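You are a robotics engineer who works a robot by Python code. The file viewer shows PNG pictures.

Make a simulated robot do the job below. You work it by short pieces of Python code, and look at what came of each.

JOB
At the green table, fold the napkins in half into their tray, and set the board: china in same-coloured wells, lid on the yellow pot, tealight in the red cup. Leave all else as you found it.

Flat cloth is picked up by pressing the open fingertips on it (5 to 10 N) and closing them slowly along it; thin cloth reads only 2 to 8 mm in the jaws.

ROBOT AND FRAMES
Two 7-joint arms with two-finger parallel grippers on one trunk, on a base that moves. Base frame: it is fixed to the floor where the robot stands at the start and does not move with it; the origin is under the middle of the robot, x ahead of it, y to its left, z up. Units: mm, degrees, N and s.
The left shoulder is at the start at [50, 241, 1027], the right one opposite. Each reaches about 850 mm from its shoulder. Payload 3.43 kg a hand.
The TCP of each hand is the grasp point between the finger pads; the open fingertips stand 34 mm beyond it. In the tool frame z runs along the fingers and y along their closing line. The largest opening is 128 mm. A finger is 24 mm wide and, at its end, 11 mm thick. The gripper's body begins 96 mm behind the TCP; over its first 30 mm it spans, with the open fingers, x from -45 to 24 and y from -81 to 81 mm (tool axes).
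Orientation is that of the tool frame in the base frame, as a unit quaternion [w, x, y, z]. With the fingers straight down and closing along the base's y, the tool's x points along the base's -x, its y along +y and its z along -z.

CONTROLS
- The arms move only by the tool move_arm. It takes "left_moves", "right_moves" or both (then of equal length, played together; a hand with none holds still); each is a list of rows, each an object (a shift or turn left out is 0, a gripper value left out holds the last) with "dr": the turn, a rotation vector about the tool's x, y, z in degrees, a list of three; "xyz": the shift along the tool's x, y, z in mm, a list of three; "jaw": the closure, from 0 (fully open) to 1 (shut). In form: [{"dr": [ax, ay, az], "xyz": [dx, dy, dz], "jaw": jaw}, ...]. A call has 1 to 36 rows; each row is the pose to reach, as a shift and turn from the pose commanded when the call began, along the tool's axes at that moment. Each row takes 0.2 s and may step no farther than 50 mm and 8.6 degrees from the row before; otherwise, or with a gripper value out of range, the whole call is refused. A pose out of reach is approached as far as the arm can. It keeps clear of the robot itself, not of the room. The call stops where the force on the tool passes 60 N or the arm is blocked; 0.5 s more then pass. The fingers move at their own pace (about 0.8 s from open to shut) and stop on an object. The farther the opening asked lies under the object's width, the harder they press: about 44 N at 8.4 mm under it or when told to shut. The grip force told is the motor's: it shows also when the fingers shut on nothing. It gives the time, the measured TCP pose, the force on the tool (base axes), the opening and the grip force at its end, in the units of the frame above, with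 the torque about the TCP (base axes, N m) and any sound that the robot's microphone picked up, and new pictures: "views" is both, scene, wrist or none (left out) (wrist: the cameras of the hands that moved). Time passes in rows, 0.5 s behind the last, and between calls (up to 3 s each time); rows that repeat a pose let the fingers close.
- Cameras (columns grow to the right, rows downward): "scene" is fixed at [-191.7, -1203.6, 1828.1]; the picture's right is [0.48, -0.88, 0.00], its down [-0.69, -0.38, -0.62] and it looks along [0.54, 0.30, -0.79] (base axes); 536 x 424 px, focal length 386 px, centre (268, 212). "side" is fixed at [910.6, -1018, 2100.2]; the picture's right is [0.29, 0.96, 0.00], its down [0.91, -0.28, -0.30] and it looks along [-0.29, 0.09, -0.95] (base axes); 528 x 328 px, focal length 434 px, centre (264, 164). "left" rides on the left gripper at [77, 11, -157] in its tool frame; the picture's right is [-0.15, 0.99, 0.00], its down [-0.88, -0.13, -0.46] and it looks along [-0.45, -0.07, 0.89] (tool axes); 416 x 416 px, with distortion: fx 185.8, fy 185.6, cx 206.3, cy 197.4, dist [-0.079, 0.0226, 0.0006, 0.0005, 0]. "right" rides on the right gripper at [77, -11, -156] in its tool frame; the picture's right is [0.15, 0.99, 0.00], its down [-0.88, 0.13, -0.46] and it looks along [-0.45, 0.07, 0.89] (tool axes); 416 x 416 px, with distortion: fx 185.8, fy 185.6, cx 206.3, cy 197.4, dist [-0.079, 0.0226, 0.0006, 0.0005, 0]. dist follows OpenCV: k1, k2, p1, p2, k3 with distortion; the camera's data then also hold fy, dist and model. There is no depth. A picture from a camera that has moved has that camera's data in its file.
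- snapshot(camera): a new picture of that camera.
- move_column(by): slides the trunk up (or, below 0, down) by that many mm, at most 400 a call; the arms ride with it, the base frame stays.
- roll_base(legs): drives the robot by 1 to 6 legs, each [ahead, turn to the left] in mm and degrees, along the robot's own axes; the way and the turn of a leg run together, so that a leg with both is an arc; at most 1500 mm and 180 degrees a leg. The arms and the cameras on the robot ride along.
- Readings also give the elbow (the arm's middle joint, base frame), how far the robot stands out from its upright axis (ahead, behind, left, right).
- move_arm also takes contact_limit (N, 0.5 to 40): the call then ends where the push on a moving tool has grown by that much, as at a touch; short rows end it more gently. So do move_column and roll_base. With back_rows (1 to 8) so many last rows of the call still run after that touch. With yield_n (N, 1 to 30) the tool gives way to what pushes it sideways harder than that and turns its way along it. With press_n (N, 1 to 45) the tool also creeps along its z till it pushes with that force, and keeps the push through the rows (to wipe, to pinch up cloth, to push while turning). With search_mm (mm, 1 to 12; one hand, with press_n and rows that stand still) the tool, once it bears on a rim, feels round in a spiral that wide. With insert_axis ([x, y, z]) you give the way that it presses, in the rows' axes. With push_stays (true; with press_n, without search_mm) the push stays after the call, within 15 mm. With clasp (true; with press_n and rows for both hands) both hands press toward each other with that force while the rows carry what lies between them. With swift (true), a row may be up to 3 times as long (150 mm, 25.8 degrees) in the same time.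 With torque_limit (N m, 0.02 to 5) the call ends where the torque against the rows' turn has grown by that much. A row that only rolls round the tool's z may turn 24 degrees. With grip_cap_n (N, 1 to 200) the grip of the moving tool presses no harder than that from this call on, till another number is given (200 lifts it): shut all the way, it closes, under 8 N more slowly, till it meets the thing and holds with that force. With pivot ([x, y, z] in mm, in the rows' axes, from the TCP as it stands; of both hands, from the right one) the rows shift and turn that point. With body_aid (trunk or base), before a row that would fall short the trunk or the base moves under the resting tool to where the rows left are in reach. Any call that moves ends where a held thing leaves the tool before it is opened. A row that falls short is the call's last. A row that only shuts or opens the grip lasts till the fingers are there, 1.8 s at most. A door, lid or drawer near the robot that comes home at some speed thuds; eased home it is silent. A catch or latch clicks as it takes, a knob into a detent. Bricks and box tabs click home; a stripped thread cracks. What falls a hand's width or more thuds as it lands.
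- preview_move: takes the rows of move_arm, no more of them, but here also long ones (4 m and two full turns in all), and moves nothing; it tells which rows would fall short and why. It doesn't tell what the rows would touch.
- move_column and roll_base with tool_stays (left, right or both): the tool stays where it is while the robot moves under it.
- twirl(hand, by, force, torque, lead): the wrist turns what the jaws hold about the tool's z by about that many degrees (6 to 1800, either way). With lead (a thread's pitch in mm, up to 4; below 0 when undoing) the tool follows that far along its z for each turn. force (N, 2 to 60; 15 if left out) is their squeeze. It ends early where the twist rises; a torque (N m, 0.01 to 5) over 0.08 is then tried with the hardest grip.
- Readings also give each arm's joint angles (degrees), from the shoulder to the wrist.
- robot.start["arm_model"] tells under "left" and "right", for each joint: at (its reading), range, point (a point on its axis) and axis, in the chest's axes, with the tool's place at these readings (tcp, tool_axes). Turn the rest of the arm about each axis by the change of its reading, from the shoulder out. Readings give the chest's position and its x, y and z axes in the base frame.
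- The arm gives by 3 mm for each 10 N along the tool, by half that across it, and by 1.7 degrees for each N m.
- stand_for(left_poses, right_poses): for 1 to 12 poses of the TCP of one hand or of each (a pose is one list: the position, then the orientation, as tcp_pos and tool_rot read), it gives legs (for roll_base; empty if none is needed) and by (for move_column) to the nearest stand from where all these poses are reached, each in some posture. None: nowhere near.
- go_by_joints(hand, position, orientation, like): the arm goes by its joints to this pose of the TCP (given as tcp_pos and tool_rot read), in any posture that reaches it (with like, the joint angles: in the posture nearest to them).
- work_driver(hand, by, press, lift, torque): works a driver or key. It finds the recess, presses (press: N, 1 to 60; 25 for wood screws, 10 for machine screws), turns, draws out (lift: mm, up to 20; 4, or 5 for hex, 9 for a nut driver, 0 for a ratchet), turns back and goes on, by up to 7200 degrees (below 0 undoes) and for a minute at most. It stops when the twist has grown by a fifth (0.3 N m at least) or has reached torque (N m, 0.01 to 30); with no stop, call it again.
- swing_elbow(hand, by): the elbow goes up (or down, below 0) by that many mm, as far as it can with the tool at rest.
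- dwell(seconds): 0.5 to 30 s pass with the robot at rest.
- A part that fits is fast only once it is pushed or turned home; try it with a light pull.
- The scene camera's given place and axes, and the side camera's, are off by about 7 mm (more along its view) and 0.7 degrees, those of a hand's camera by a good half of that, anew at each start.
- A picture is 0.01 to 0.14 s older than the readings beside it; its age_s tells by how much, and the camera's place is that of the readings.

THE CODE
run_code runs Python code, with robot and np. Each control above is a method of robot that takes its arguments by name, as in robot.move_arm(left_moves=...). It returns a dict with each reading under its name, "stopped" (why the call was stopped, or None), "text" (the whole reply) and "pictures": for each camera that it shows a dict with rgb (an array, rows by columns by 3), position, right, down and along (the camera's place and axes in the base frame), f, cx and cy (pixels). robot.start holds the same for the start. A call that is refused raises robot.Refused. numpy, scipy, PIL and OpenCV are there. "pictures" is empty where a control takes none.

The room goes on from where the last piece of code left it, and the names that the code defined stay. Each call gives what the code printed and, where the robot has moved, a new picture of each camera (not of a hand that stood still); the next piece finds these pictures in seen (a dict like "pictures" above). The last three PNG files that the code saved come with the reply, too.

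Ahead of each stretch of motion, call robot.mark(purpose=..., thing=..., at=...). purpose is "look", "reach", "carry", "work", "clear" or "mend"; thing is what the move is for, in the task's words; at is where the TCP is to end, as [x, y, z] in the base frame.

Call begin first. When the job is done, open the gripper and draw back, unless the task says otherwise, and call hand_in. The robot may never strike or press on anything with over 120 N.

Request:
begin()

```text
The code runs in /workdir/runs/start0.
t: 0.0
left_tcp_pos: [439.6, -20.0, 1039.9]
left_tool_rot: [-0.001, 0.001, 1.0, 0.0]
left_ft_force: [0.0, 0.0, 0.0]
left_moment: [0.0, 0.0, 0.0]
left_gripper_width: 128.0
left_grasp_force: 0.0
left_joint angles: [130.3, 2.5, -102.5, 66.7, -49.1, 97.5, -117.7]
left_elbow: [290.0, 235.0, 1224.0]
right_tcp_pos: [337.2, -368.8, 960.5]
right_tool_rot: [0.0, 0.0, 1.0, 0.0]
right_ft_force: [0.0, 0.0, 0.0]
right_moment: [0.0, 0.0, 0.0]
right_gripper_width: 128.0
right_grasp_force: 0.1
right_joint angles: [-3.7, 115.5, 22.6, 116.1, -59.1, 93.9, -146.9]
right_elbow: [78.0, -518.0, 1166.0]
trunk travel left (down, up): [-198.0, 203.0]
robot x, y, heading: [1.0, -0.7, -0.3]
stands out: [490.0, 280.0, 300.0, 590.0]
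chest position: [0.0, 0.0, 1026.7]
chest axes: [[1.0, 0.0, 0.0], [0.0, 1.0, 0.0], [0.0, 0.0, 1.0]]
at 0 s; pictures: scene, right, left, side
```

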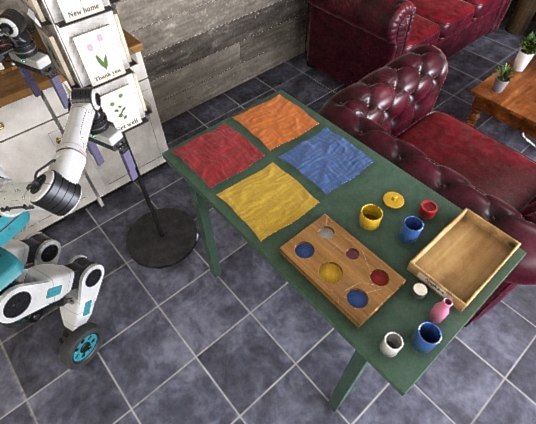

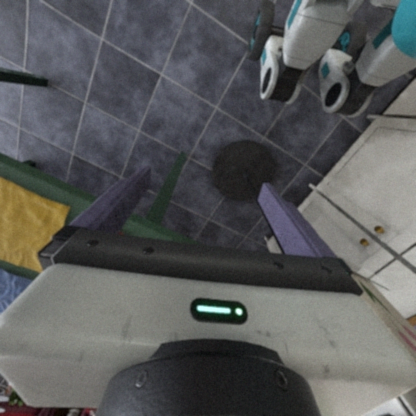

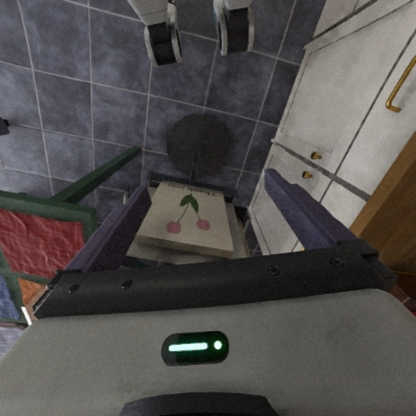

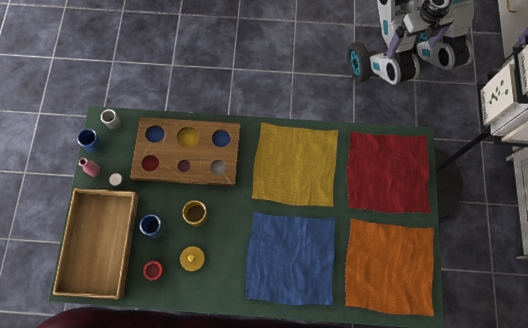

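```python
from PIL import Image
import json
S=robot.start
print(S.keys())
for k,v in S.items():
    if k not in ('pictures','text'): print(k, v)
for k,p in S['pictures'].items():
    print(k,{a:b for a,b in p.items() if a!='rgb'})
def up(rgb,f,name,box=None):
    im=Image.fromarray(np.asarray(rgb).astype(np.uint8))
    if box: im=im.crop(box)
    im=im.resize((int(im.width*f),int(im.height*f)),Image.LANCZOS); im.save(name); return im
up(S['pictures']['scene']['rgb'],3,'scene.png')
up(S['pictures']['side']['rgb'],3,'side.png')
```

```text
dict_keys(['stopped', 'text', 't', 'left_tcp_pos', 'left_tool_rot', 'left_ft_force', 'left_moment', 'left_gripper_width', 'left_grasp_force', 'left_joint angles', 'left_elbow', 'right_tcp_pos', 'right_tool_rot', 'right_ft_force', 'right_moment', 'right_gripper_width', 'right_grasp_force', 'right_joint angles', 'right_elbow', 'trunk travel left (down, up)', 'robot x, y, heading', 'stands out', 'chest position', 'chest axes', 'pictures', 'arm_model'])
stopped None
t 0.0
left_tcp_pos [439.6, -20.0, 1039.9]
left_tool_rot [-0.001, 0.001, 1.0, 0.0]
left_ft_force [0.0, 0.0, 0.0]
left_moment [0.0, 0.0, 0.0]
left_gripper_width 128.0
left_grasp_force 0.0
left_joint angles [130.3, 2.5, -102.5, 66.7, -49.1, 97.5, -117.7]
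left_elbow [290.0, 235.0, 1224.0]
right_tcp_pos [337.2, -368.8, 960.5]
right_tool_rot [0.0, 0.0, 1.0, 0.0]
right_ft_force [0.0, 0.0, 0.0]
right_moment [0.0, 0.0, 0.0]
right_gripper_width 128.0
right_grasp_force 0.1
right_joint angles [-3.7, 115.5, 22.6, 116.1, -59.1, 93.9, -146.9]
right_elbow [78.0, -518.0, 1166.0]
trunk travel left (down, up) [-198.0, 203.0]
robot x, y, heading [1.0, -0.7, -0.3]
stands out [490.0, 280.0, 300.0, 590.0]
chest position [0.0, 0.0, 1026.7]
chest axes [[1.0, 0.0, 0.0], [0.0, 1.0, 0.0], [0.0, 0.0, 1.0]]
arm_model {'left': {'at': [130.29, 2.48, -102.48, 66.71, -49.11, 97.5, -117.7], 'range': [[-66.0, 170.0], [-23.0, 147.0], [-147.0, 147.0], [2.0, 144.0], [-164.0, 164.0], [-115.0, 115.0], [-172.0, 172.0]], 'point': [[50.0, 176.8, 0.0], [50.0, 241.2, 0.0], [120.9, 245.2, 60.1], [289.7, 235.0, 197.5], [346.4, 159.2, 222.9], [440.1, -20.1, 249.2], [440.0, -20.1, 194.2]], 'axis': [[0.0, -1.0, 0.0], [-0.6466, 0.0, 0.7628], [-0.7621, -0.0432, -0.646], [0.6242, 0.2159, -0.7508], [-0.4592, 0.8789, -0.1291], [0.8864, 0.4629, -0.0018], [0.0022, -0.0004, 1.0]], 'slides': [False, False, False, False, False, False, False], 'tcp': [439.6, -20.0, 13.2], 'tool_axes': [[-1.0, 0.0021, 0.0022], [0.0021, 1.0, 0.0004], [-0.0022, 0.0004, -1.0]]}, 'right': {'at': [-3.73, 115.53, 22.61, 116.05, -59.15, 93.88, -146.85], 'range': [[-66.0, 170.0], [-23.0, 147.0], [-147.0, 147.0], [2.0, 144.0], [-164.0, 164.0], [-115.0, 115.0], [-172.0, 172.0]], 'point': [[50.0, -176.7, 0.0], [50.0, -241.1, 0.0], [52.6, -325.1, 40.0], [77.6, -517.6, 139.1], [166.6, -480.0, 155.8], [337.0, -368.8, 169.7], [337.1, -368.8, 114.7]], 'axis': [[0.0, -1.0, 0.0], [-0.9979, 0.0, 0.0651], [0.028, -0.9023, 0.4301], [-0.3295, 0.3979, 0.8562], [0.8355, 0.5452, 0.0681], [-0.5465, 0.8375, -0.0005], [0.0006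, -0.0002, -1.0]], 'slides': [False, False, False, False, False, False, False], 'tcp': [337.2, -368.8, -66.3], 'tool_axes': [[-1.0, 0.0004, -0.0006], [0.0004, 1.0, -0.0002], [0.0006, -0.0002, -1.0]]}}
scene {'position': array([ -191.7, -1203.6,  1828.1]), 'right': array([ 0.4815, -0.8765,  0.    ]), 'down': array([-0.689 , -0.3785, -0.6181]), 'along': array([ 0.5418,  0.2976, -0.7861]), 'f': 386.4, 'cx': 268.0, 'cy': 212.0, 'age_s': 0.046}
right {'position': array([ 259.9, -380.3, 1116. ]), 'right': array([-0.1468,  0.9892, -0.0013]), 'down': array([0.8806, 0.1313, 0.4553]), 'along': array([ 0.4505,  0.0656, -0.8903]), 'f': 185.8, 'cx': 206.3, 'cy': 197.4, 'fy': 185.6, 'dist': array([-0.079 ,  0.0226,  0.0006,  0.0005,  0.    ]), 'model': 'radial', 'age_s': 0.039}
left {'position': array([ 362.3,   -8.5, 1197.7]), 'right': array([ 0.1477,  0.989 , -0.0011]), 'down': array([ 0.8818, -0.1312,  0.453 ]), 'along': array([ 0.4479, -0.0679, -0.8914]), 'f': 185.8, 'cx': 206.3, 'cy': 197.4, 'fy': 185.6, 'dist': array([-0.079 ,  0.0226,  0.0006,  0.0005,  0.    ]), 'model': 'radial', 'age_s': 0.039}
side {'position': array([  910.6, -1018. ,  2100.2]), 'right': array([0.2944, 0.9557, 0.    ]), 'down': array([ 0.9108, -0.2806, -0.303 ]), 'along': array([-0.2896,  0.0892, -0.953 ]), 'f': 433.9, 'cx': 264.0, 'cy': 164.0, 'age_s': 0.056}
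at 0 s; pictures: scene.png, side.png
```

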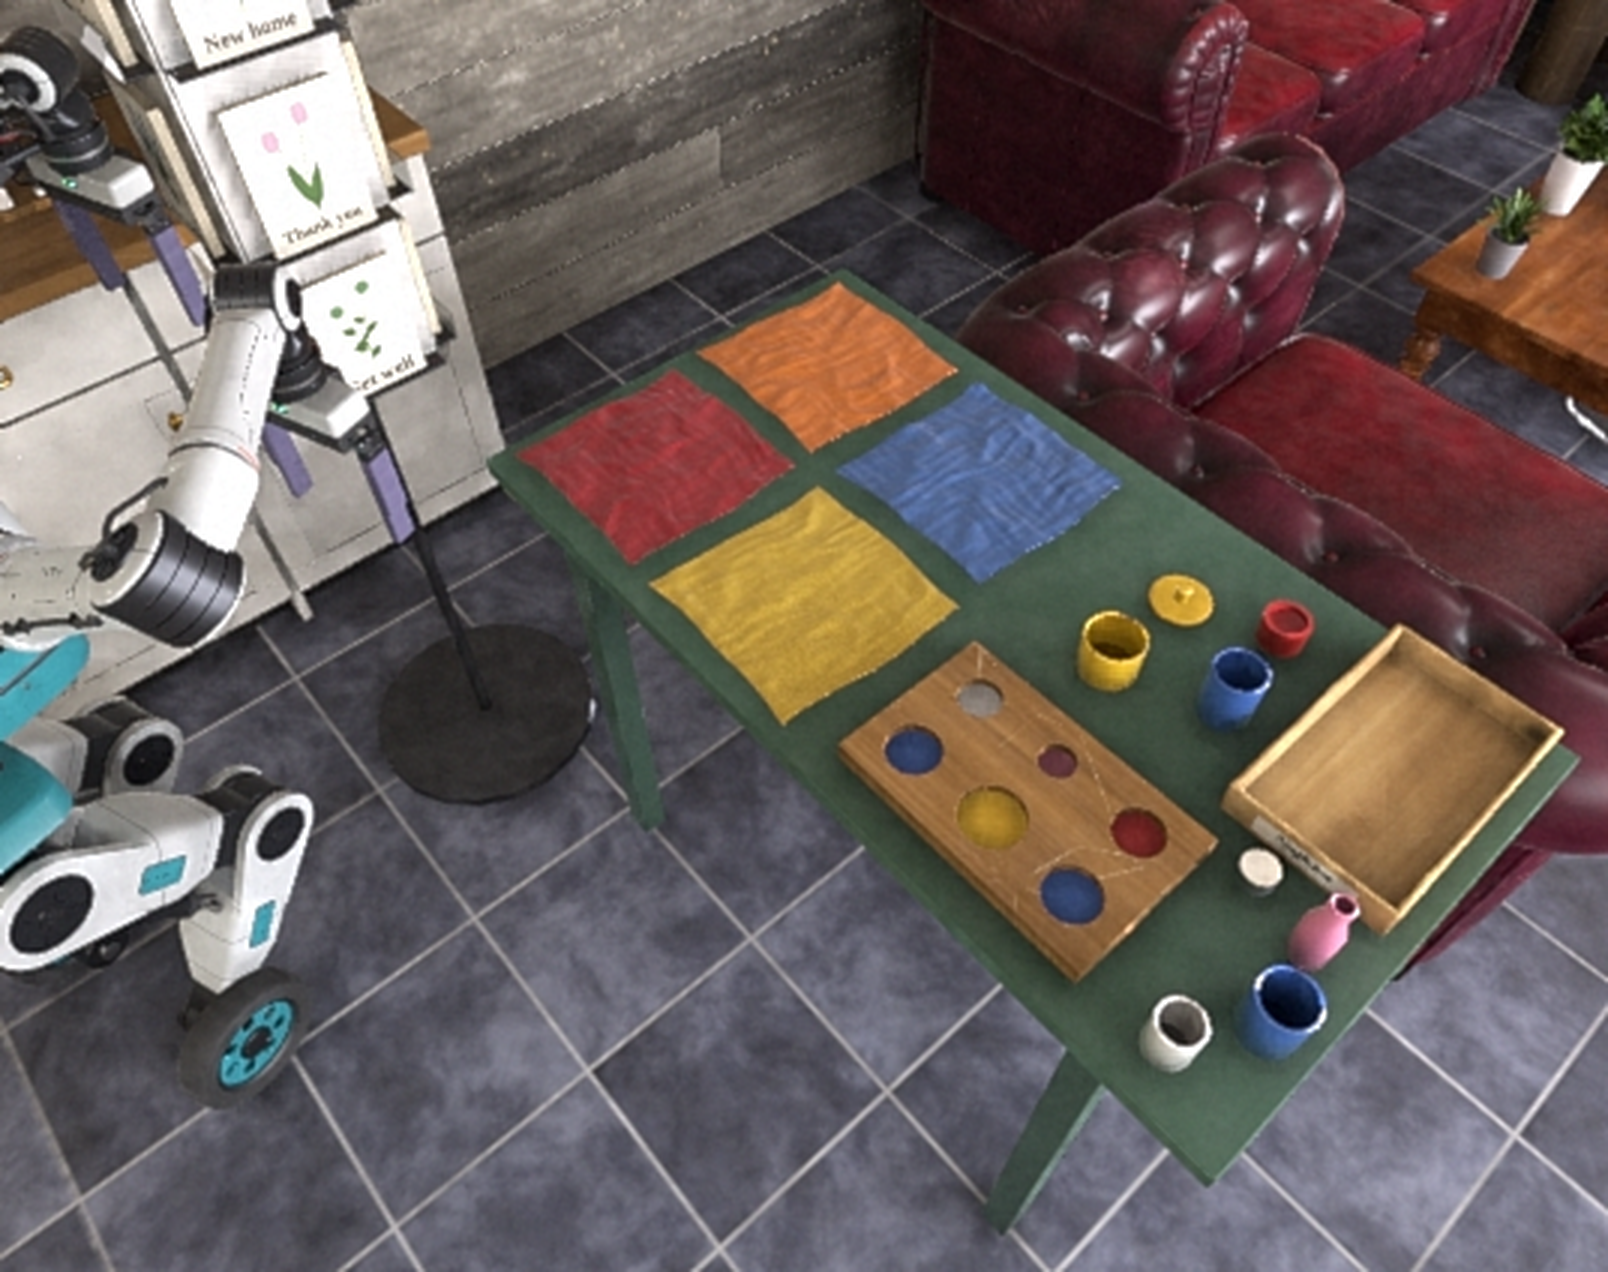

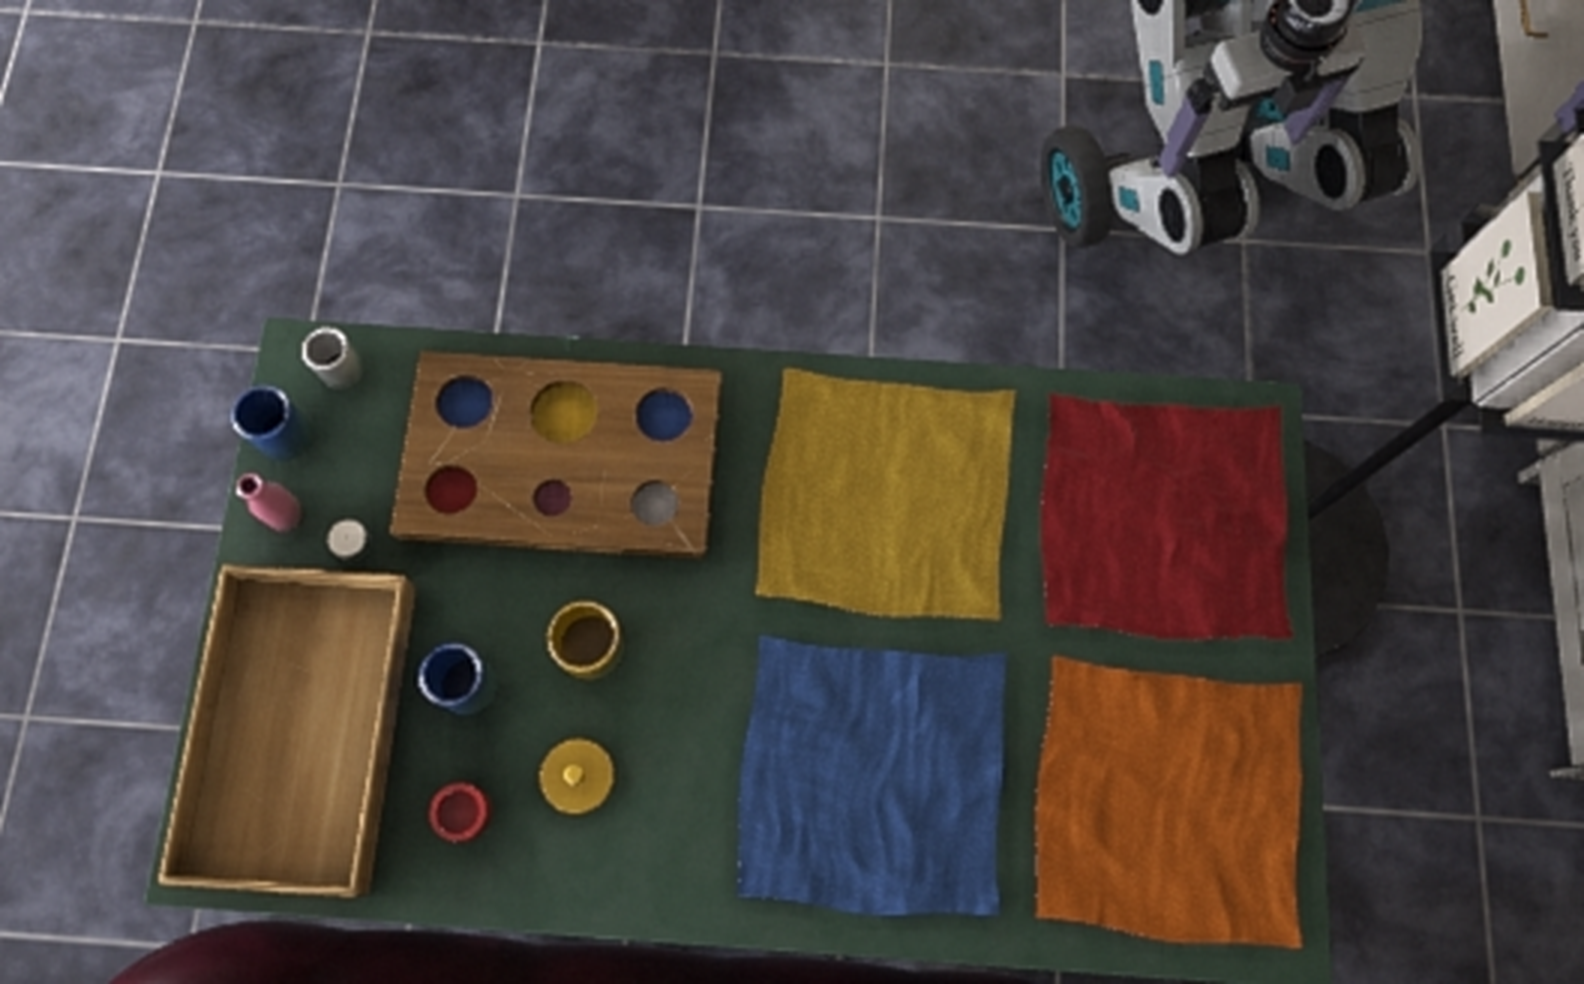

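```python
import cv2
from scipy.spatial.transform import Rotation as R
def snap(cam,n=1):
    ps=[robot.snapshot(camera=cam)['pictures'][cam] for _ in range(n)]
    p=dict(ps[-1]); p['rgb']=np.mean([q['rgb'].astype(float) for q in ps],0); return p
sc0=snap('scene',6); sd0=snap('side',6)
def ray(c,u,v):
    if 'dist' in c:
        K=np.array([[c['f'],0,c['cx']],[0,c.get('fy',c['f']),c['cy']],[0,0,1]])
        x,y=cv2.undistortPointsIter(np.array([[[u,v]]],float),K,np.array(c['dist']),None,None,(3,50,1e-8))[0,0]
    else: x,y=(u-c['cx'])/c['f'],(v-c['cy'])/c['f']
    d=np.array(c['along'])+x*np.array(c['right'])+y*np.array(c['down']); return np.array(c['position'],float),d/np.linalg.norm(d)
def onz(c,u,v,z):
    o,d=ray(c,u,v); return o+d*(z-o[2])/d[2]
def proj(c,P):
    P=np.atleast_2d(np.array(P,float))-np.array(c['position'])
    X=np.c_[P@np.array(c['right']),P@np.array(c['down']),P@np.array(c['along'])]
    x=X[:,0]/X[:,2]; y=X[:,1]/X[:,2]
    if 'dist' in c:
        k1,k2,p1,p2,k3=c['dist']; r2=x*x+y*y; g=1+k1*r2+k2*r2**2+k3*r2**3
        x,y=x*g+2*p1*x*y+p2*(r2+2*x*x), y*g+p1*(r2+2*y*y)+2*p2*x*y
    return np.c_[c['cx']+c['f']*x,c['cy']+c.get('fy',c['f'])*y]
def tri(obs):
    A=np.zeros((3,3));b=np.zeros(3);rs=[]
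    for c,u,v in obs:
        o,d=ray(c,u,v);M=np.eye(3)-np.outer(d,d);A+=M;b+=M@o;rs.append((o,M))
    P=np.linalg.solve(A,b); return P,[round(float(np.linalg.norm(M@(P-o))),1) for o,M in rs]
np.set_printoptions(precision=1,suppress=True)
pts={'tabNL':((489,461),(1298,384)),'tabNR':((1209,1183),(266,319)),'tabFR':((1579,761),(147,904)),
'redNL':((519,456),(1281,408)),'redNR':((633,563),(1050,395)),'redFR':((796,465),(1047,624)),'redFL':((675,371),(1291,637)),
'yelNL':((650,583),(1015,391)),'yelNR':((785,724),(785,369)),'yelFR':((959,606),(756,596)),'yelFL':((818,486),(1000,619)),
'bluNL':((837,471),(1005,655)),'bluNR':((980,583),(761,637)),'bluFR':((1121,483),(740,896)),'bluFL':((977,383),(998,913)),
'oraNL':((697,353),(1301,684)),'oraNR':((812,452),(1054,657)),'oraFR':((957,371),(1036,917)),'oraFL':((839,283),(1301,947)),
'brdNL':((839,745),(721,371)),'brdNR':((1078,976),(421,352)),'brdFR':((1217,845),(391,535)),'brdFL':((975,641),(706,551)),
'wB1':((914,750),(664,414)),'wY':((992,817),(564,411)),'wB2':((1072,896),(464,401)),'wW':((979,697),(654,502)),'wP':((1057,760),(552,497)),'wR':((1139,833),(451,489)),
'white':((1182,1019),(325,349)),'blue2':((1289,996),(261,411)),'pink':((1344,906),(249,486)),'tea':((1260,866),(347,538)),
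'pot':((1115,636),(583,636)),'blue1':((1242,670),(450,675)),'red':((1287,618),(459,812)),'lid':((1181,599),(577,776)),'knob':((1183,592),(573,775)),
'trayNL':((1224,790),(411,576)),'trayNR':((1394,917),(221,567)),'trayFR':((1563,732),(160,885)),'trayFL':((1400,625),(361,893))}
T={}
for k,(a,b) in pts.items():
    P,e=tri([(sc0,a[0]/3,a[1]/3),(sd0,b[0]/3,b[1]/3)]);T[k]=P;print(k,P,e)
up(sc0['rgb'],6,'a.png',(270,170,536,400))
up(sd0['rgb'],6,'b.png',(40,95,260,310))
```

```text
tabNL [ 561.2 -342.2  814.5] [4.8, 4.8]
tabNR [  168.3 -1380.3   820.9] [1.7, 1.7]
tabFR [  732.4 -1589.8   830.3] [0.9, 0.9]
redNL [ 582.7 -373.6  819.9] [4.4, 4.4]
redNR [ 498.9 -603.   824.5] [4.3, 4.3]
redFR [ 728.8 -692.2  828.7] [5.2, 5.2]
redFL [ 811.4 -462.7  825.5] [6.8, 6.8]
yelNL [ 483.5 -636.5  823.5] [4.2, 4.2]
yelNR [ 389.2 -863.7  823.7] [1.6, 1.6]
yelFR [ 617.3 -961.4  830.3] [4.2, 4.2]
yelFL [ 710.  -734.3  828.3] [6.1, 6.1]
bluNL [ 745.4 -741.7  827.2] [6.0, 6.0]
bluNR [ 658.8 -968.7  831.6] [4.2, 4.2]
bluFR [  887.2 -1056.5   834.7] [5.1, 5.1]
bluFL [ 971.2 -831.2  837.3] [7.0, 7.0]
oraNL [ 857.  -470.7  826.1] [8.5, 8.5]
oraNR [ 761.6 -696.8  825.9] [5.0, 5.0]
oraFR [ 984.8 -797.6  833.9] [7.7, 7.7]
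oraFL [1080.6 -572.   834.3] [9.6, 9.6]
brdNL [ 380.6 -930.9  845.4] [1.5, 1.5]
brdNR [  268.5 -1225.4   846.8] [0.9, 0.9]
brdFR [  454.  -1296.    844.9] [1.6, 1.6]
brdFL [ 564.2 -998.9  850.8] [1.9, 1.9]
wB1 [  410.3 -1000.2   847.6] [1.7, 1.7]
wY [  377.2 -1098.    848.4] [1.4, 1.4]
wB2 [  336.5 -1194.1   848.9] [1.2, 1.2]
wW [  499.4 -1033.4   850.4] [3.4, 3.4]
wP [  465.1 -1130.7   852.3] [2.5, 2.5]
wR [  426.7 -1227.    851.2] [1.5, 1.5]
white [  256.7 -1311.8   885.9] [0.4, 0.4]
blue2 [  311.1 -1381.5   899.3] [0.6, 0.6]
pink [  396.3 -1397.5   925.4] [0.9, 0.9]
tea [  447.  -1336.6   852.5] [1.7, 1.7]
pot [  618.1 -1132.1   880.3] [3.8, 3.8]
blue1 [  622.1 -1258.1   898.8] [2.9, 2.9]
red [  741.1 -1283.5   867.5] [3.5, 3.5]
lid [  737.7 -1175.2   840.3] [3.4, 3.4]
knob [  737.2 -1175.7   852.7] [4.7, 4.7]
trayNL [  505.9 -1283.1   858.9] [1.1, 1.1]
trayNR [  445.5 -1453.9   867.6] [3.6, 3.6]
trayFR [  725.  -1557.6   869.5] [1.7, 1.7]
trayFL [  785.4 -1386.9   870.2] [0.2, 0.2]
at 0 s; pictures: a.png, b.png
```

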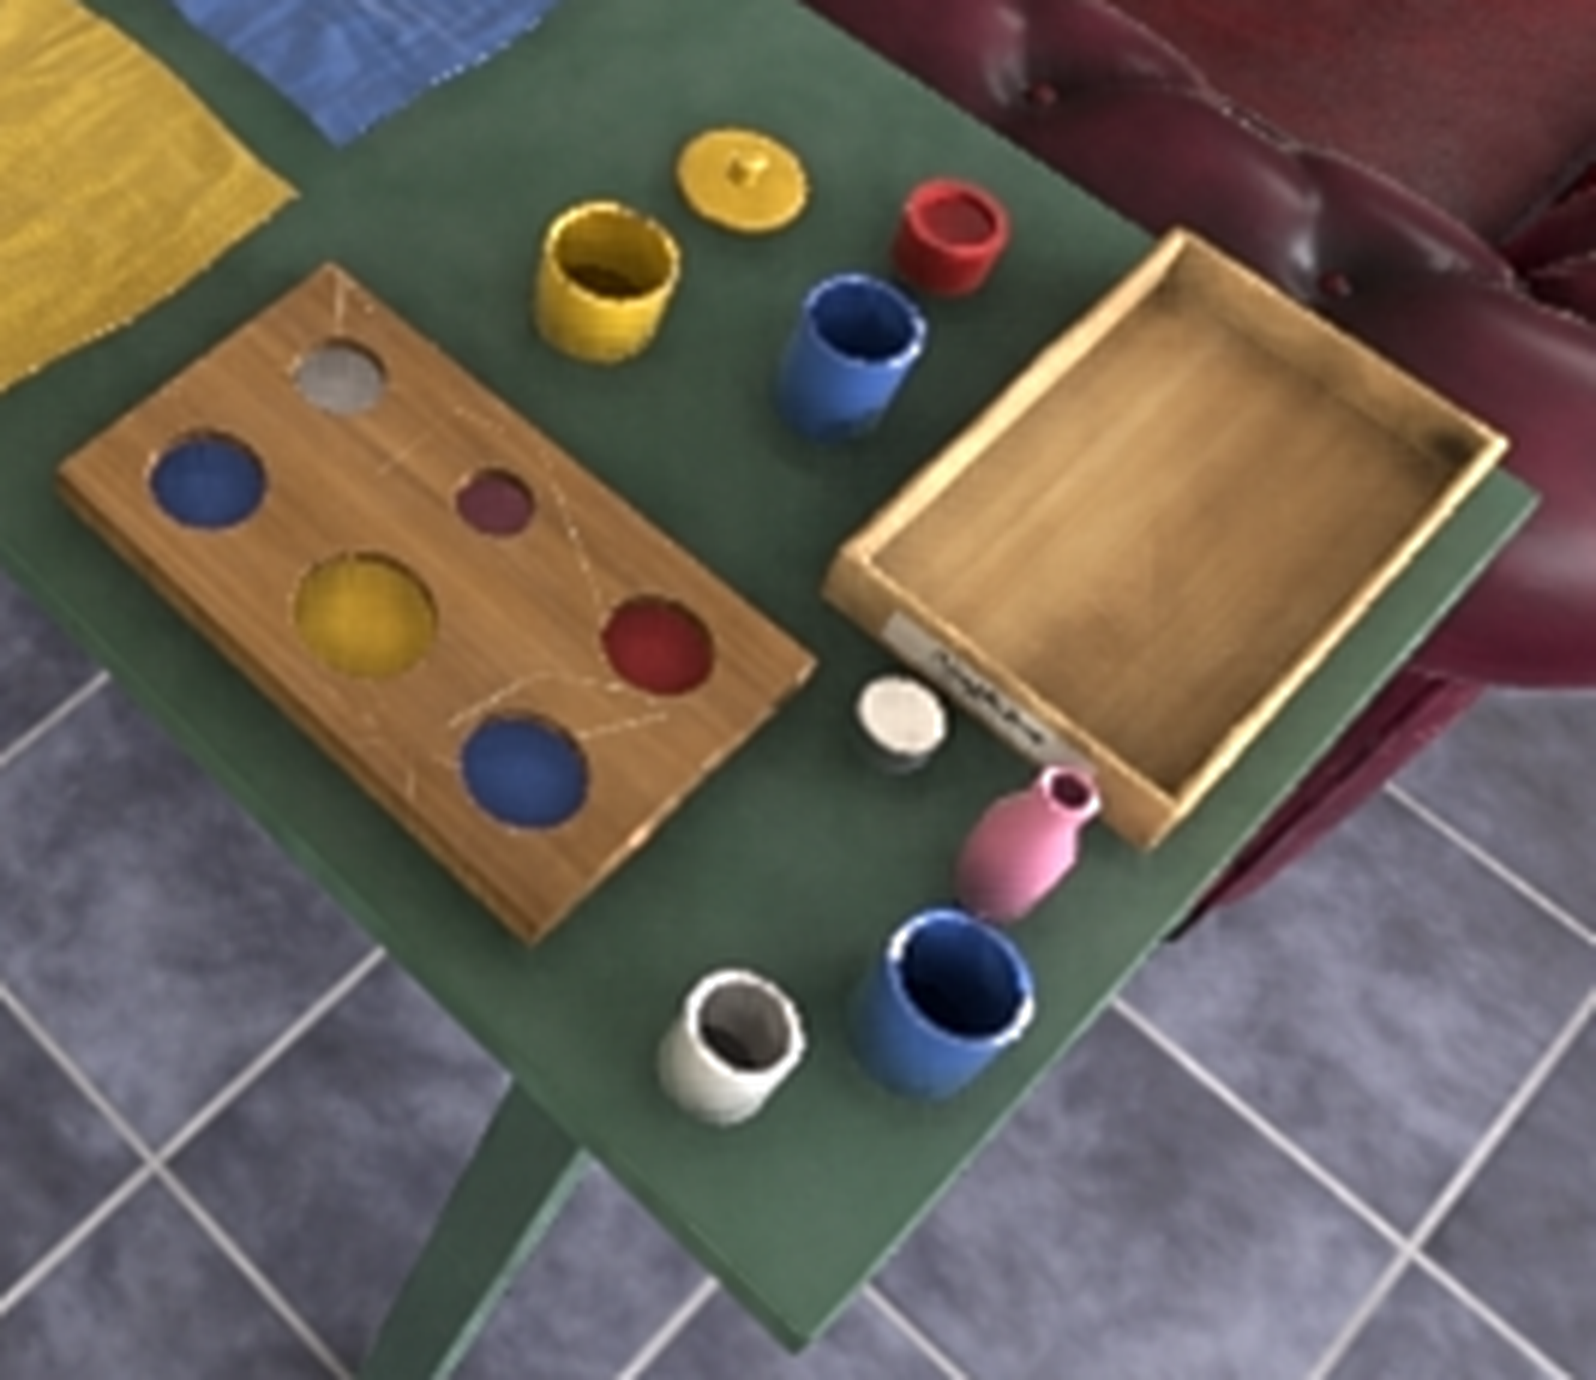

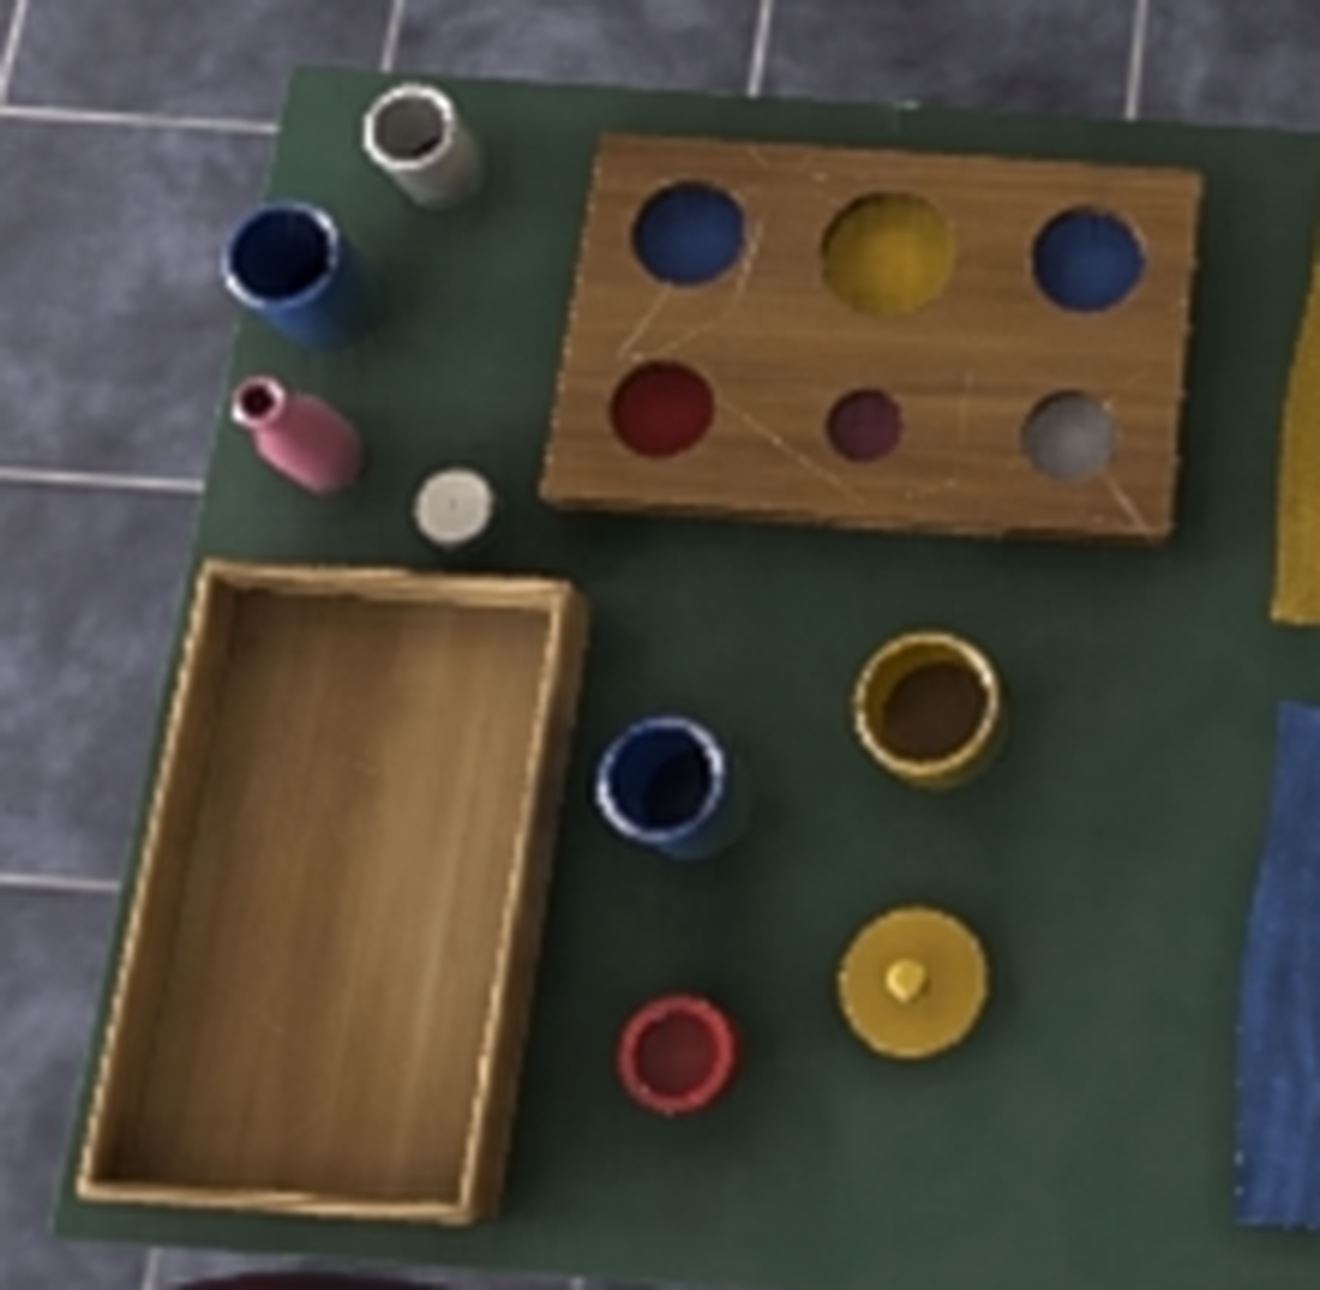

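```python
lf0=snap('left',4); rt0=snap('right',4)
def ortho(c,z,x0,x1,y0,y1,s,frame=None):
    # picture: up = +x, left = +y ; s px per mm
    xs=x1-(np.arange(int((x1-x0)*s))+.5)/s; ys=y1-(np.arange(int((y1-y0)*s))+.5)/s
    X,Y=np.meshgrid(xs,ys,indexing='ij'); P=np.c_[X.ravel(),Y.ravel(),np.full(X.size,z)]
    if frame: P=frame(P)
    uv=proj(c,P)-OFF
    D=P-np.array(c['position']); dep=D@np.array(c['along']); bad=(dep<=0)|(dep/np.linalg.norm(D,axis=1)<0.45)
    uv[bad]=-10
    return cv2.remap(np.asarray(c['rgb']).astype(np.float32),uv[:,0].reshape(X.shape).astype(np.float32),uv[:,1].reshape(X.shape).astype(np.float32),cv2.INTER_CUBIC).clip(0,255).astype(np.uint8)
OFF=0.5
def grid(im,x0,x1,y0,y1,s,step,col=(0,255,255)):
    im=im.copy(); ov=im.copy()
    for x in np.arange(np.ceil(x0/step)*step,x1,step):
        r=int(round((x1-x)*s-.5)); cv2.line(ov,(0,r),(im.shape[1],r),col,1)
    for y in np.arange(np.ceil(y0/step)*step,y1,step):
        r=int(round((y1-y)*s-.5)); cv2.line(ov,(r,0),(r,im.shape[0]),col,1)
    im=cv2.addWeighted(im,.7,ov,.3,0)
    for x in np.arange(np.ceil(x0/step)*step,x1,step):
        r=int((x1-x)*s); cv2.putText(im,str(int(x)),(2,r-2),0,.4,col,1)
    for y in np.arange(np.ceil(y0/step)*step,y1,step):
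        r=int((y1-y)*s); cv2.putText(im,str(int(y)),(r+2,12),0,.4,col,1)
    return im
b=(-900,1200,-1900,700,0.3)
ims=[grid(ortho(c,0,*b),*b,200) for c in (sc0,sd0,lf0,rt0)]
Image.fromarray(np.vstack([np.hstack(ims[:2]),np.hstack(ims[2:])])).save('a.png')
for k,(a,bb) in {'wheel':((258,1043),(1063,190)),'knee':((277,830),(1172,215)),'knee2':((147,760),(1335,173))}.items():
    print(k,tri([(sc0,a[0]/3,a[1]/3),(sd0,bb[0]/3,bb[1]/3)]))
print('pole',onz(sc0,485/3,708/3,15),'legL',onz(sc0,650/3,826/3,0),'legR',onz(sc0,1000/3,1228/3,0))
up(lf0['rgb'],3,'b.png');up(rt0['rgb'],3,'c.png')
```

```text
wheel (array([ -68.1, -230.8,  136.2]), [1.2, 1.2])
knee (array([ 144.1, -189.8,  393.2]), [5.8, 5.8])
knee2 (array([142.1,  79.9, 372.6]), [3.2, 3.2])
pole [614.3 -70.4  15. ] legL [ 560.  -478.5    0. ] legR [  258.5 -1276.4     0. ]
at 0 s; pictures: a.png, b.png, c.png
```

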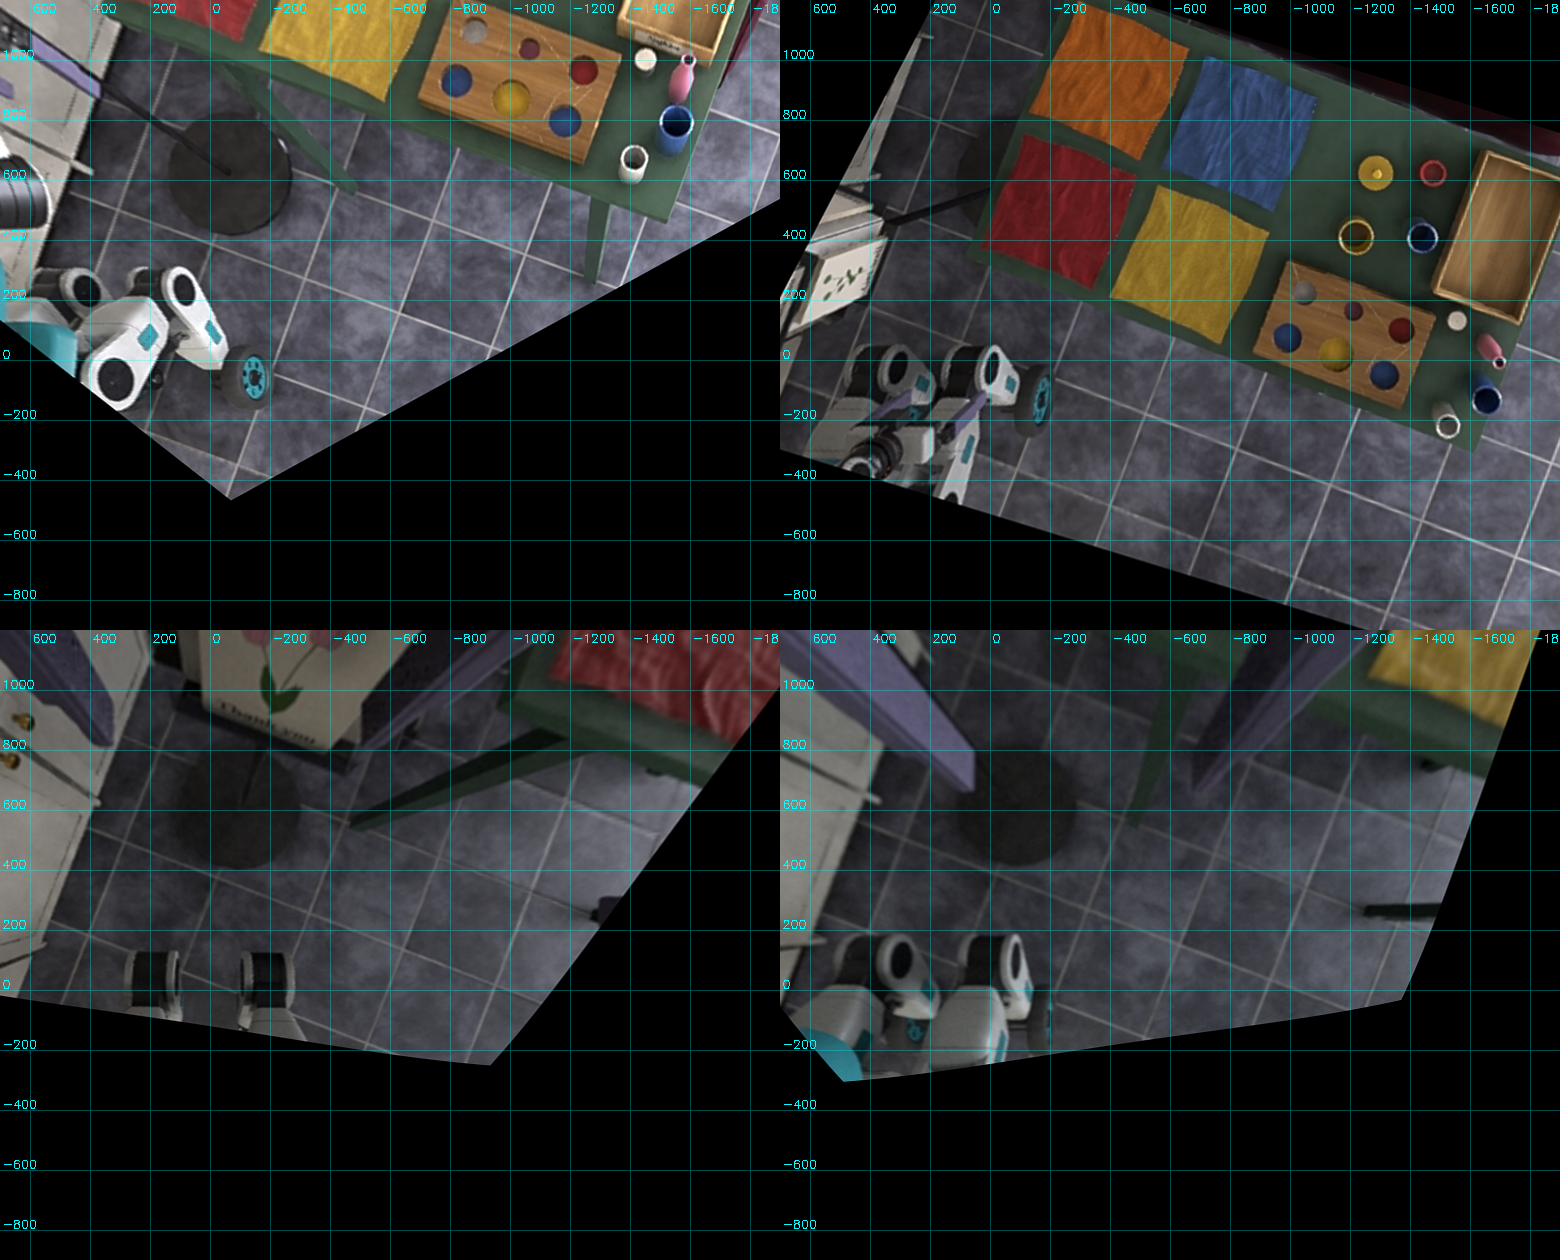

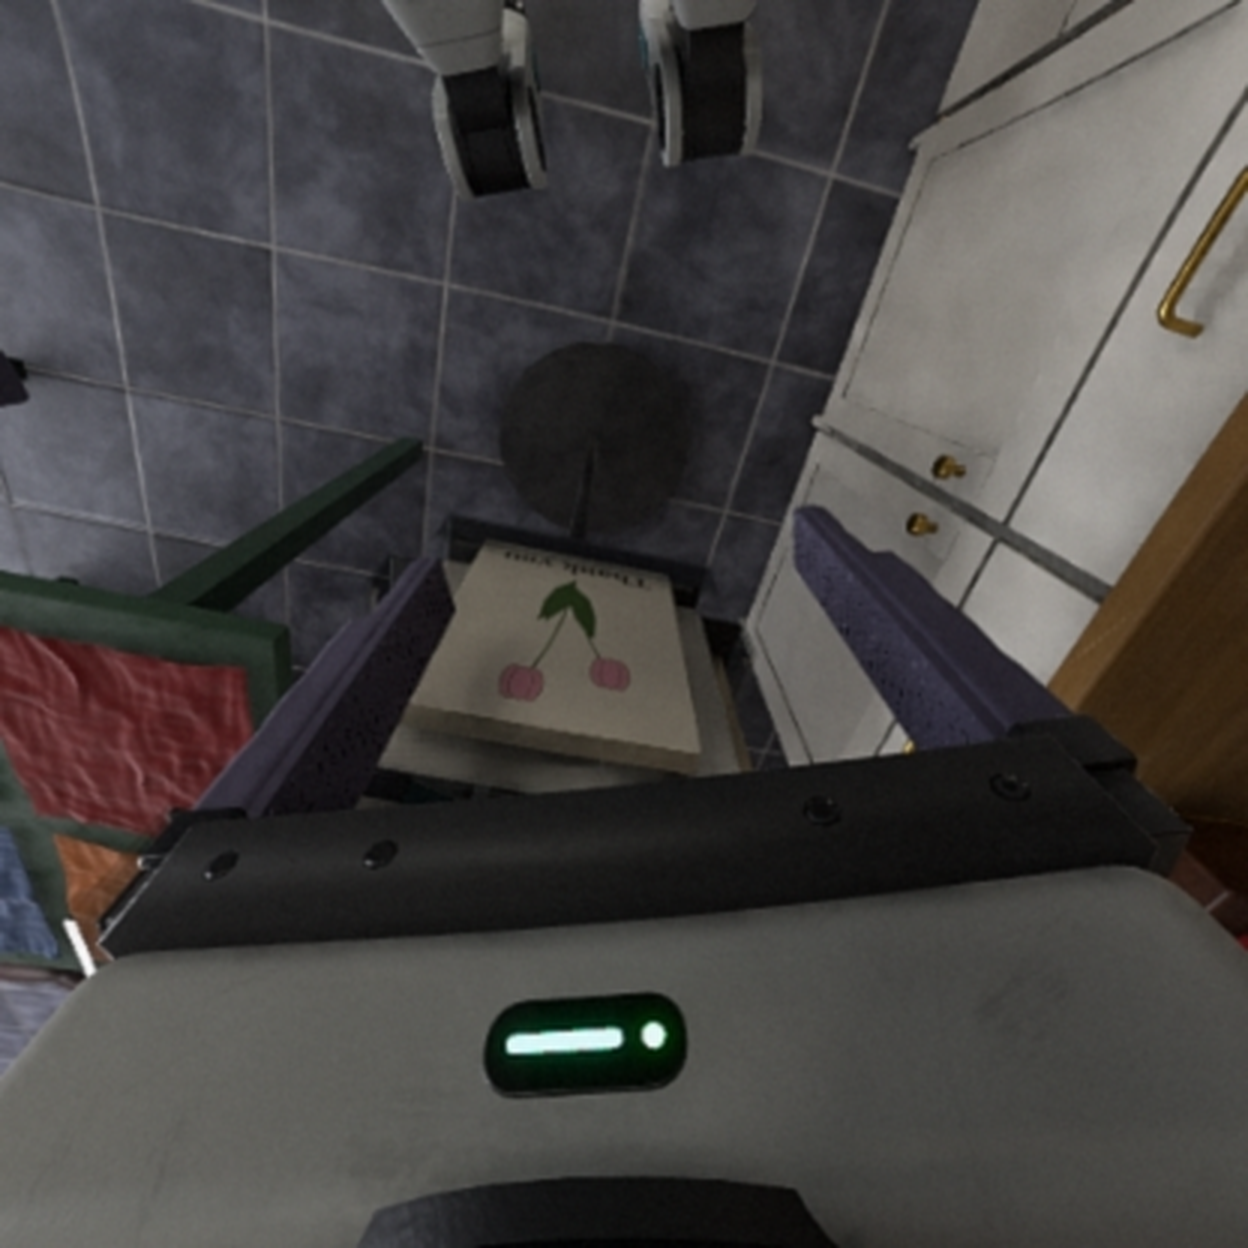

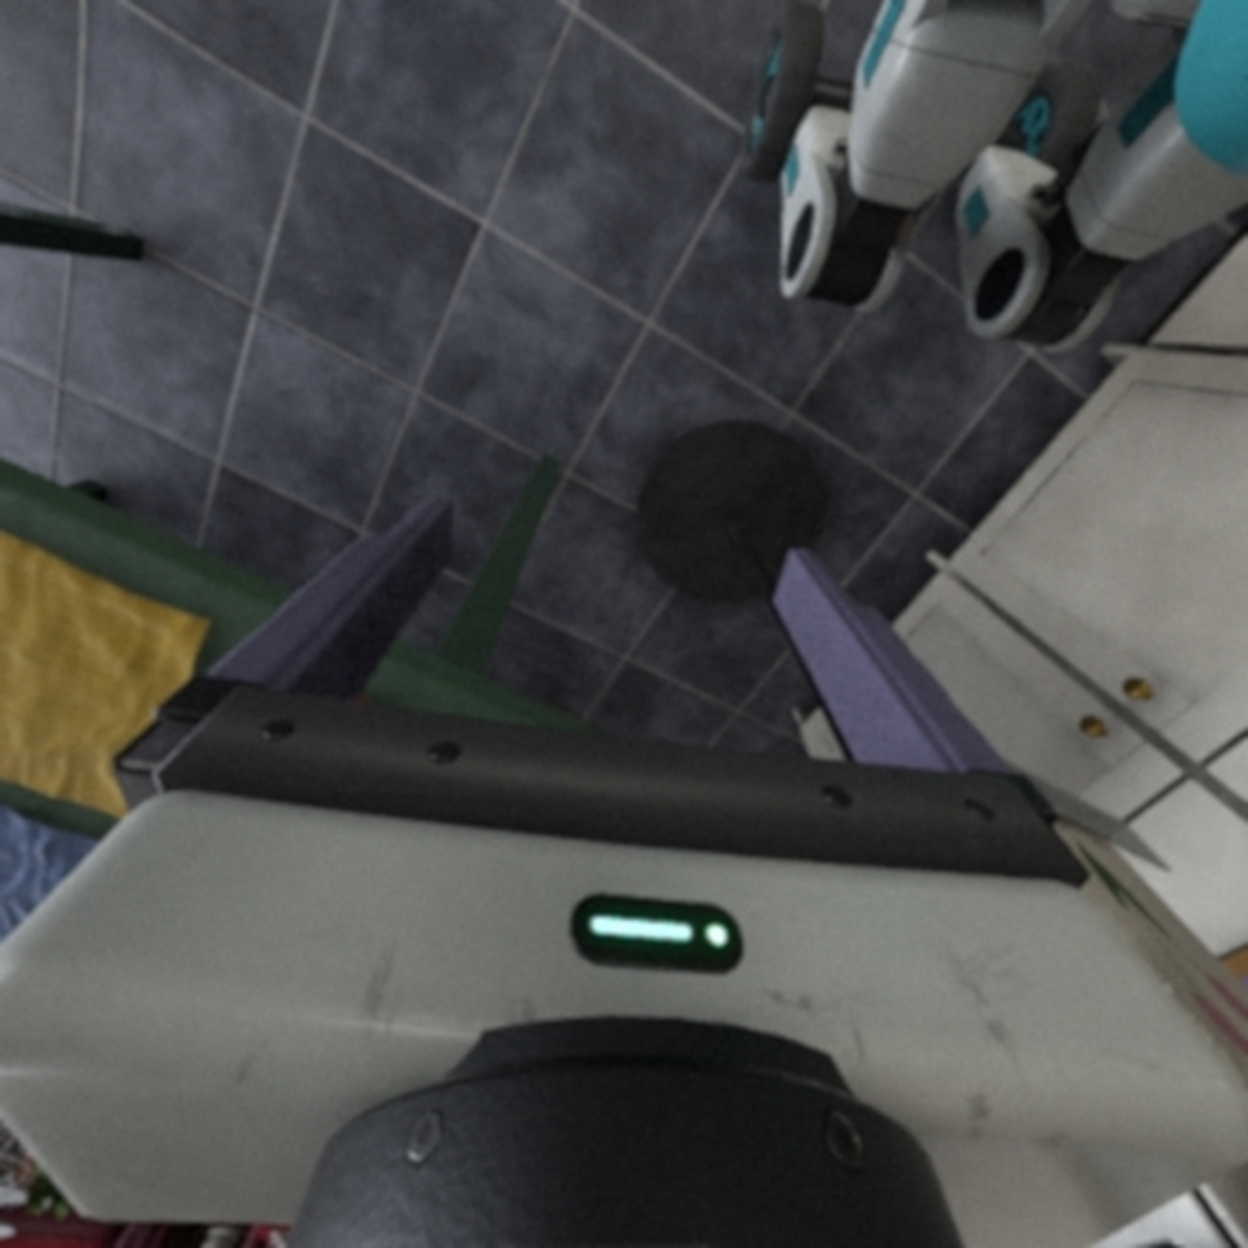

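```python
from scipy.optimize import least_squares
# table frame: u = depth, v = left, origin middle of near edge
e=(T['tabNL']-T['tabNR'])[:2]; TH=np.degrees(np.arctan2(e[1],e[0]))-90; O=np.r_[((T['tabNL']+T['tabNR'])/2)[:2],0]
RT=R.from_euler('z',TH,degrees=True)
def W(p): return RT.apply(np.array(p,float))+O
def Tb(p): return RT.inv().apply(np.array(p,float)-O)
print(TH,O)
for k in T: print(k,Tb(T[k]))
print('pole',Tb([614,-70,0]),'legs',Tb([560,-478,0]),Tb([258,-1276,0]),'robot',Tb([0,0,0]))
AM=S['arm_model']
def fk(h,q,full=False):
    m=AM[h]; Rm=np.eye(3); t=np.zeros(3); P=[];A=[]
    for i in range(7):
        a=np.array(m['axis'][i]);a=a/np.linalg.norm(a); p=np.array(m['point'][i])
        P.append(Rm@p+t);A.append(Rm@a)
        Ri=cv2.Rodrigues(a*np.radians(q[i]-m['at'][i]))[0]
        t=Rm@(p-Ri@p)+t; Rm=Rm@Ri
    pos=Rm@np.array(m['tcp'])+t; Rt=Rm@np.array(m['tool_axes']).T
    return (pos,Rt,np.array(P),np.array(A)) if full else (pos,Rt)
for h in AM:
    for el in (2,10,20,30,40):
        q=list(AM[h]['at']);q[3]=el; P=fk(h,q,True)[2]; print(h,el,np.linalg.norm(P[5]-P[1]))
    print(fk(h,[0]*7,True)[2])
b=(-50,650,-620,620,1.2)
Image.fromarray(grid(ortho(sd0,828,*b,frame=W),*b,50)).save('a.png')
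Image.fromarray(grid(ortho(sc0,828,*b,frame=W),*b,50)).save('b.png')
```

```text
-20.73159819183904 [ 364.8 -861.2    0. ]
tabNL [  0.  555.  814.5]
tabNR [  -0.  -555.   820.9]
tabFR [ 601.7 -551.3  830.3]
redNL [ 31.2 533.2 819.9]
redNR [ 34.  289.  824.5]
redFR [280.6 286.9 828.7]
redFL [276.6 530.8 825.5]
yelNL [ 31.5 252.2 823.5]
yelNR [ 23.7   6.3 823.7]
yelFR [271.7  -4.3 830.3]
yelFL [278.  241.  828.3]
bluNL [313.7 246.5 827.2]
bluNR [313.1   3.6 831.6]
bluFR [557.7   2.2 834.7]
bluFL [556.5 242.7 837.3]
oraNL [322.1 539.4 826.1]
oraNR [312.9 294.3 825.9]
oraFR [557.4 279.  833.9]
oraFL [567.1 523.9 834.3]
brdNL [ 39.5 -59.5 845.4]
brdNR [  38.9 -374.7  846.8]
brdFR [ 237.4 -375.   844.9]
brdFL [235.2 -58.2 850.8]
wB1 [  91.7 -113.9  847.6]
wY [  95.5 -217.1  848.4]
wB2 [  91.4 -321.3  848.9]
wW [ 186.8 -113.3  850.4]
wP [ 189.2 -216.6  852.3]
wR [ 187.4 -320.2  851.2]
white [  58.4 -459.7  885.9]
blue2 [ 133.9 -505.6  899.3]
pink [ 219.3 -490.4  925.4]
tea [ 245.2 -415.5  852.5]
pot [ 332.8 -163.6  880.3]
blue1 [ 381.1 -280.1  898.8]
red [ 501.4 -261.7  867.5]
lid [ 459.9 -161.6  840.3]
knob [ 459.6 -162.3  852.7]
trayNL [ 281.4 -344.6  858.9]
trayNR [ 285.3 -525.7  867.6]
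trayFR [ 583.4 -523.8  869.5]
trayFL [ 579.5 -342.8  870.2]
pole [-47.  828.2   0. ] legs [ 46.9 427.5   0. ] [  47.  -425.7    0. ] robot [-646.   676.3    0. ]
left 2 610.5490814883328
left 10 611.1181252458305
left 20 607.6447805128785
left 30 599.5481700133836
left 40 586.8899665976519
[[  50.   176.8    0. ]
 [  50.   241.2    0. ]
 [  50.   241.2  -93. ]
 [  70.   241.2 -310. ]
 [  50.   241.2 -405.9]
 [  50.   241.2 -609.9]
 [  50.   241.2 -664.9]]
right 2 610.6529677698538
right 10 611.2090636837578
right 20 607.7189423564173
right 30 599.6050176637555
right 40 586.9290954462223
[[  50.  -176.7    0. ]
 [  50.  -241.1    0. ]
 [  50.  -241.1  -93.1]
 [  70.  -241.1 -310.1]
 [  50.1 -241.  -406.1]
 [  50.1 -241.  -610. ]
 [  50.  -241.  -665. ]]
at 0 s; pictures: a.png, b.png
```

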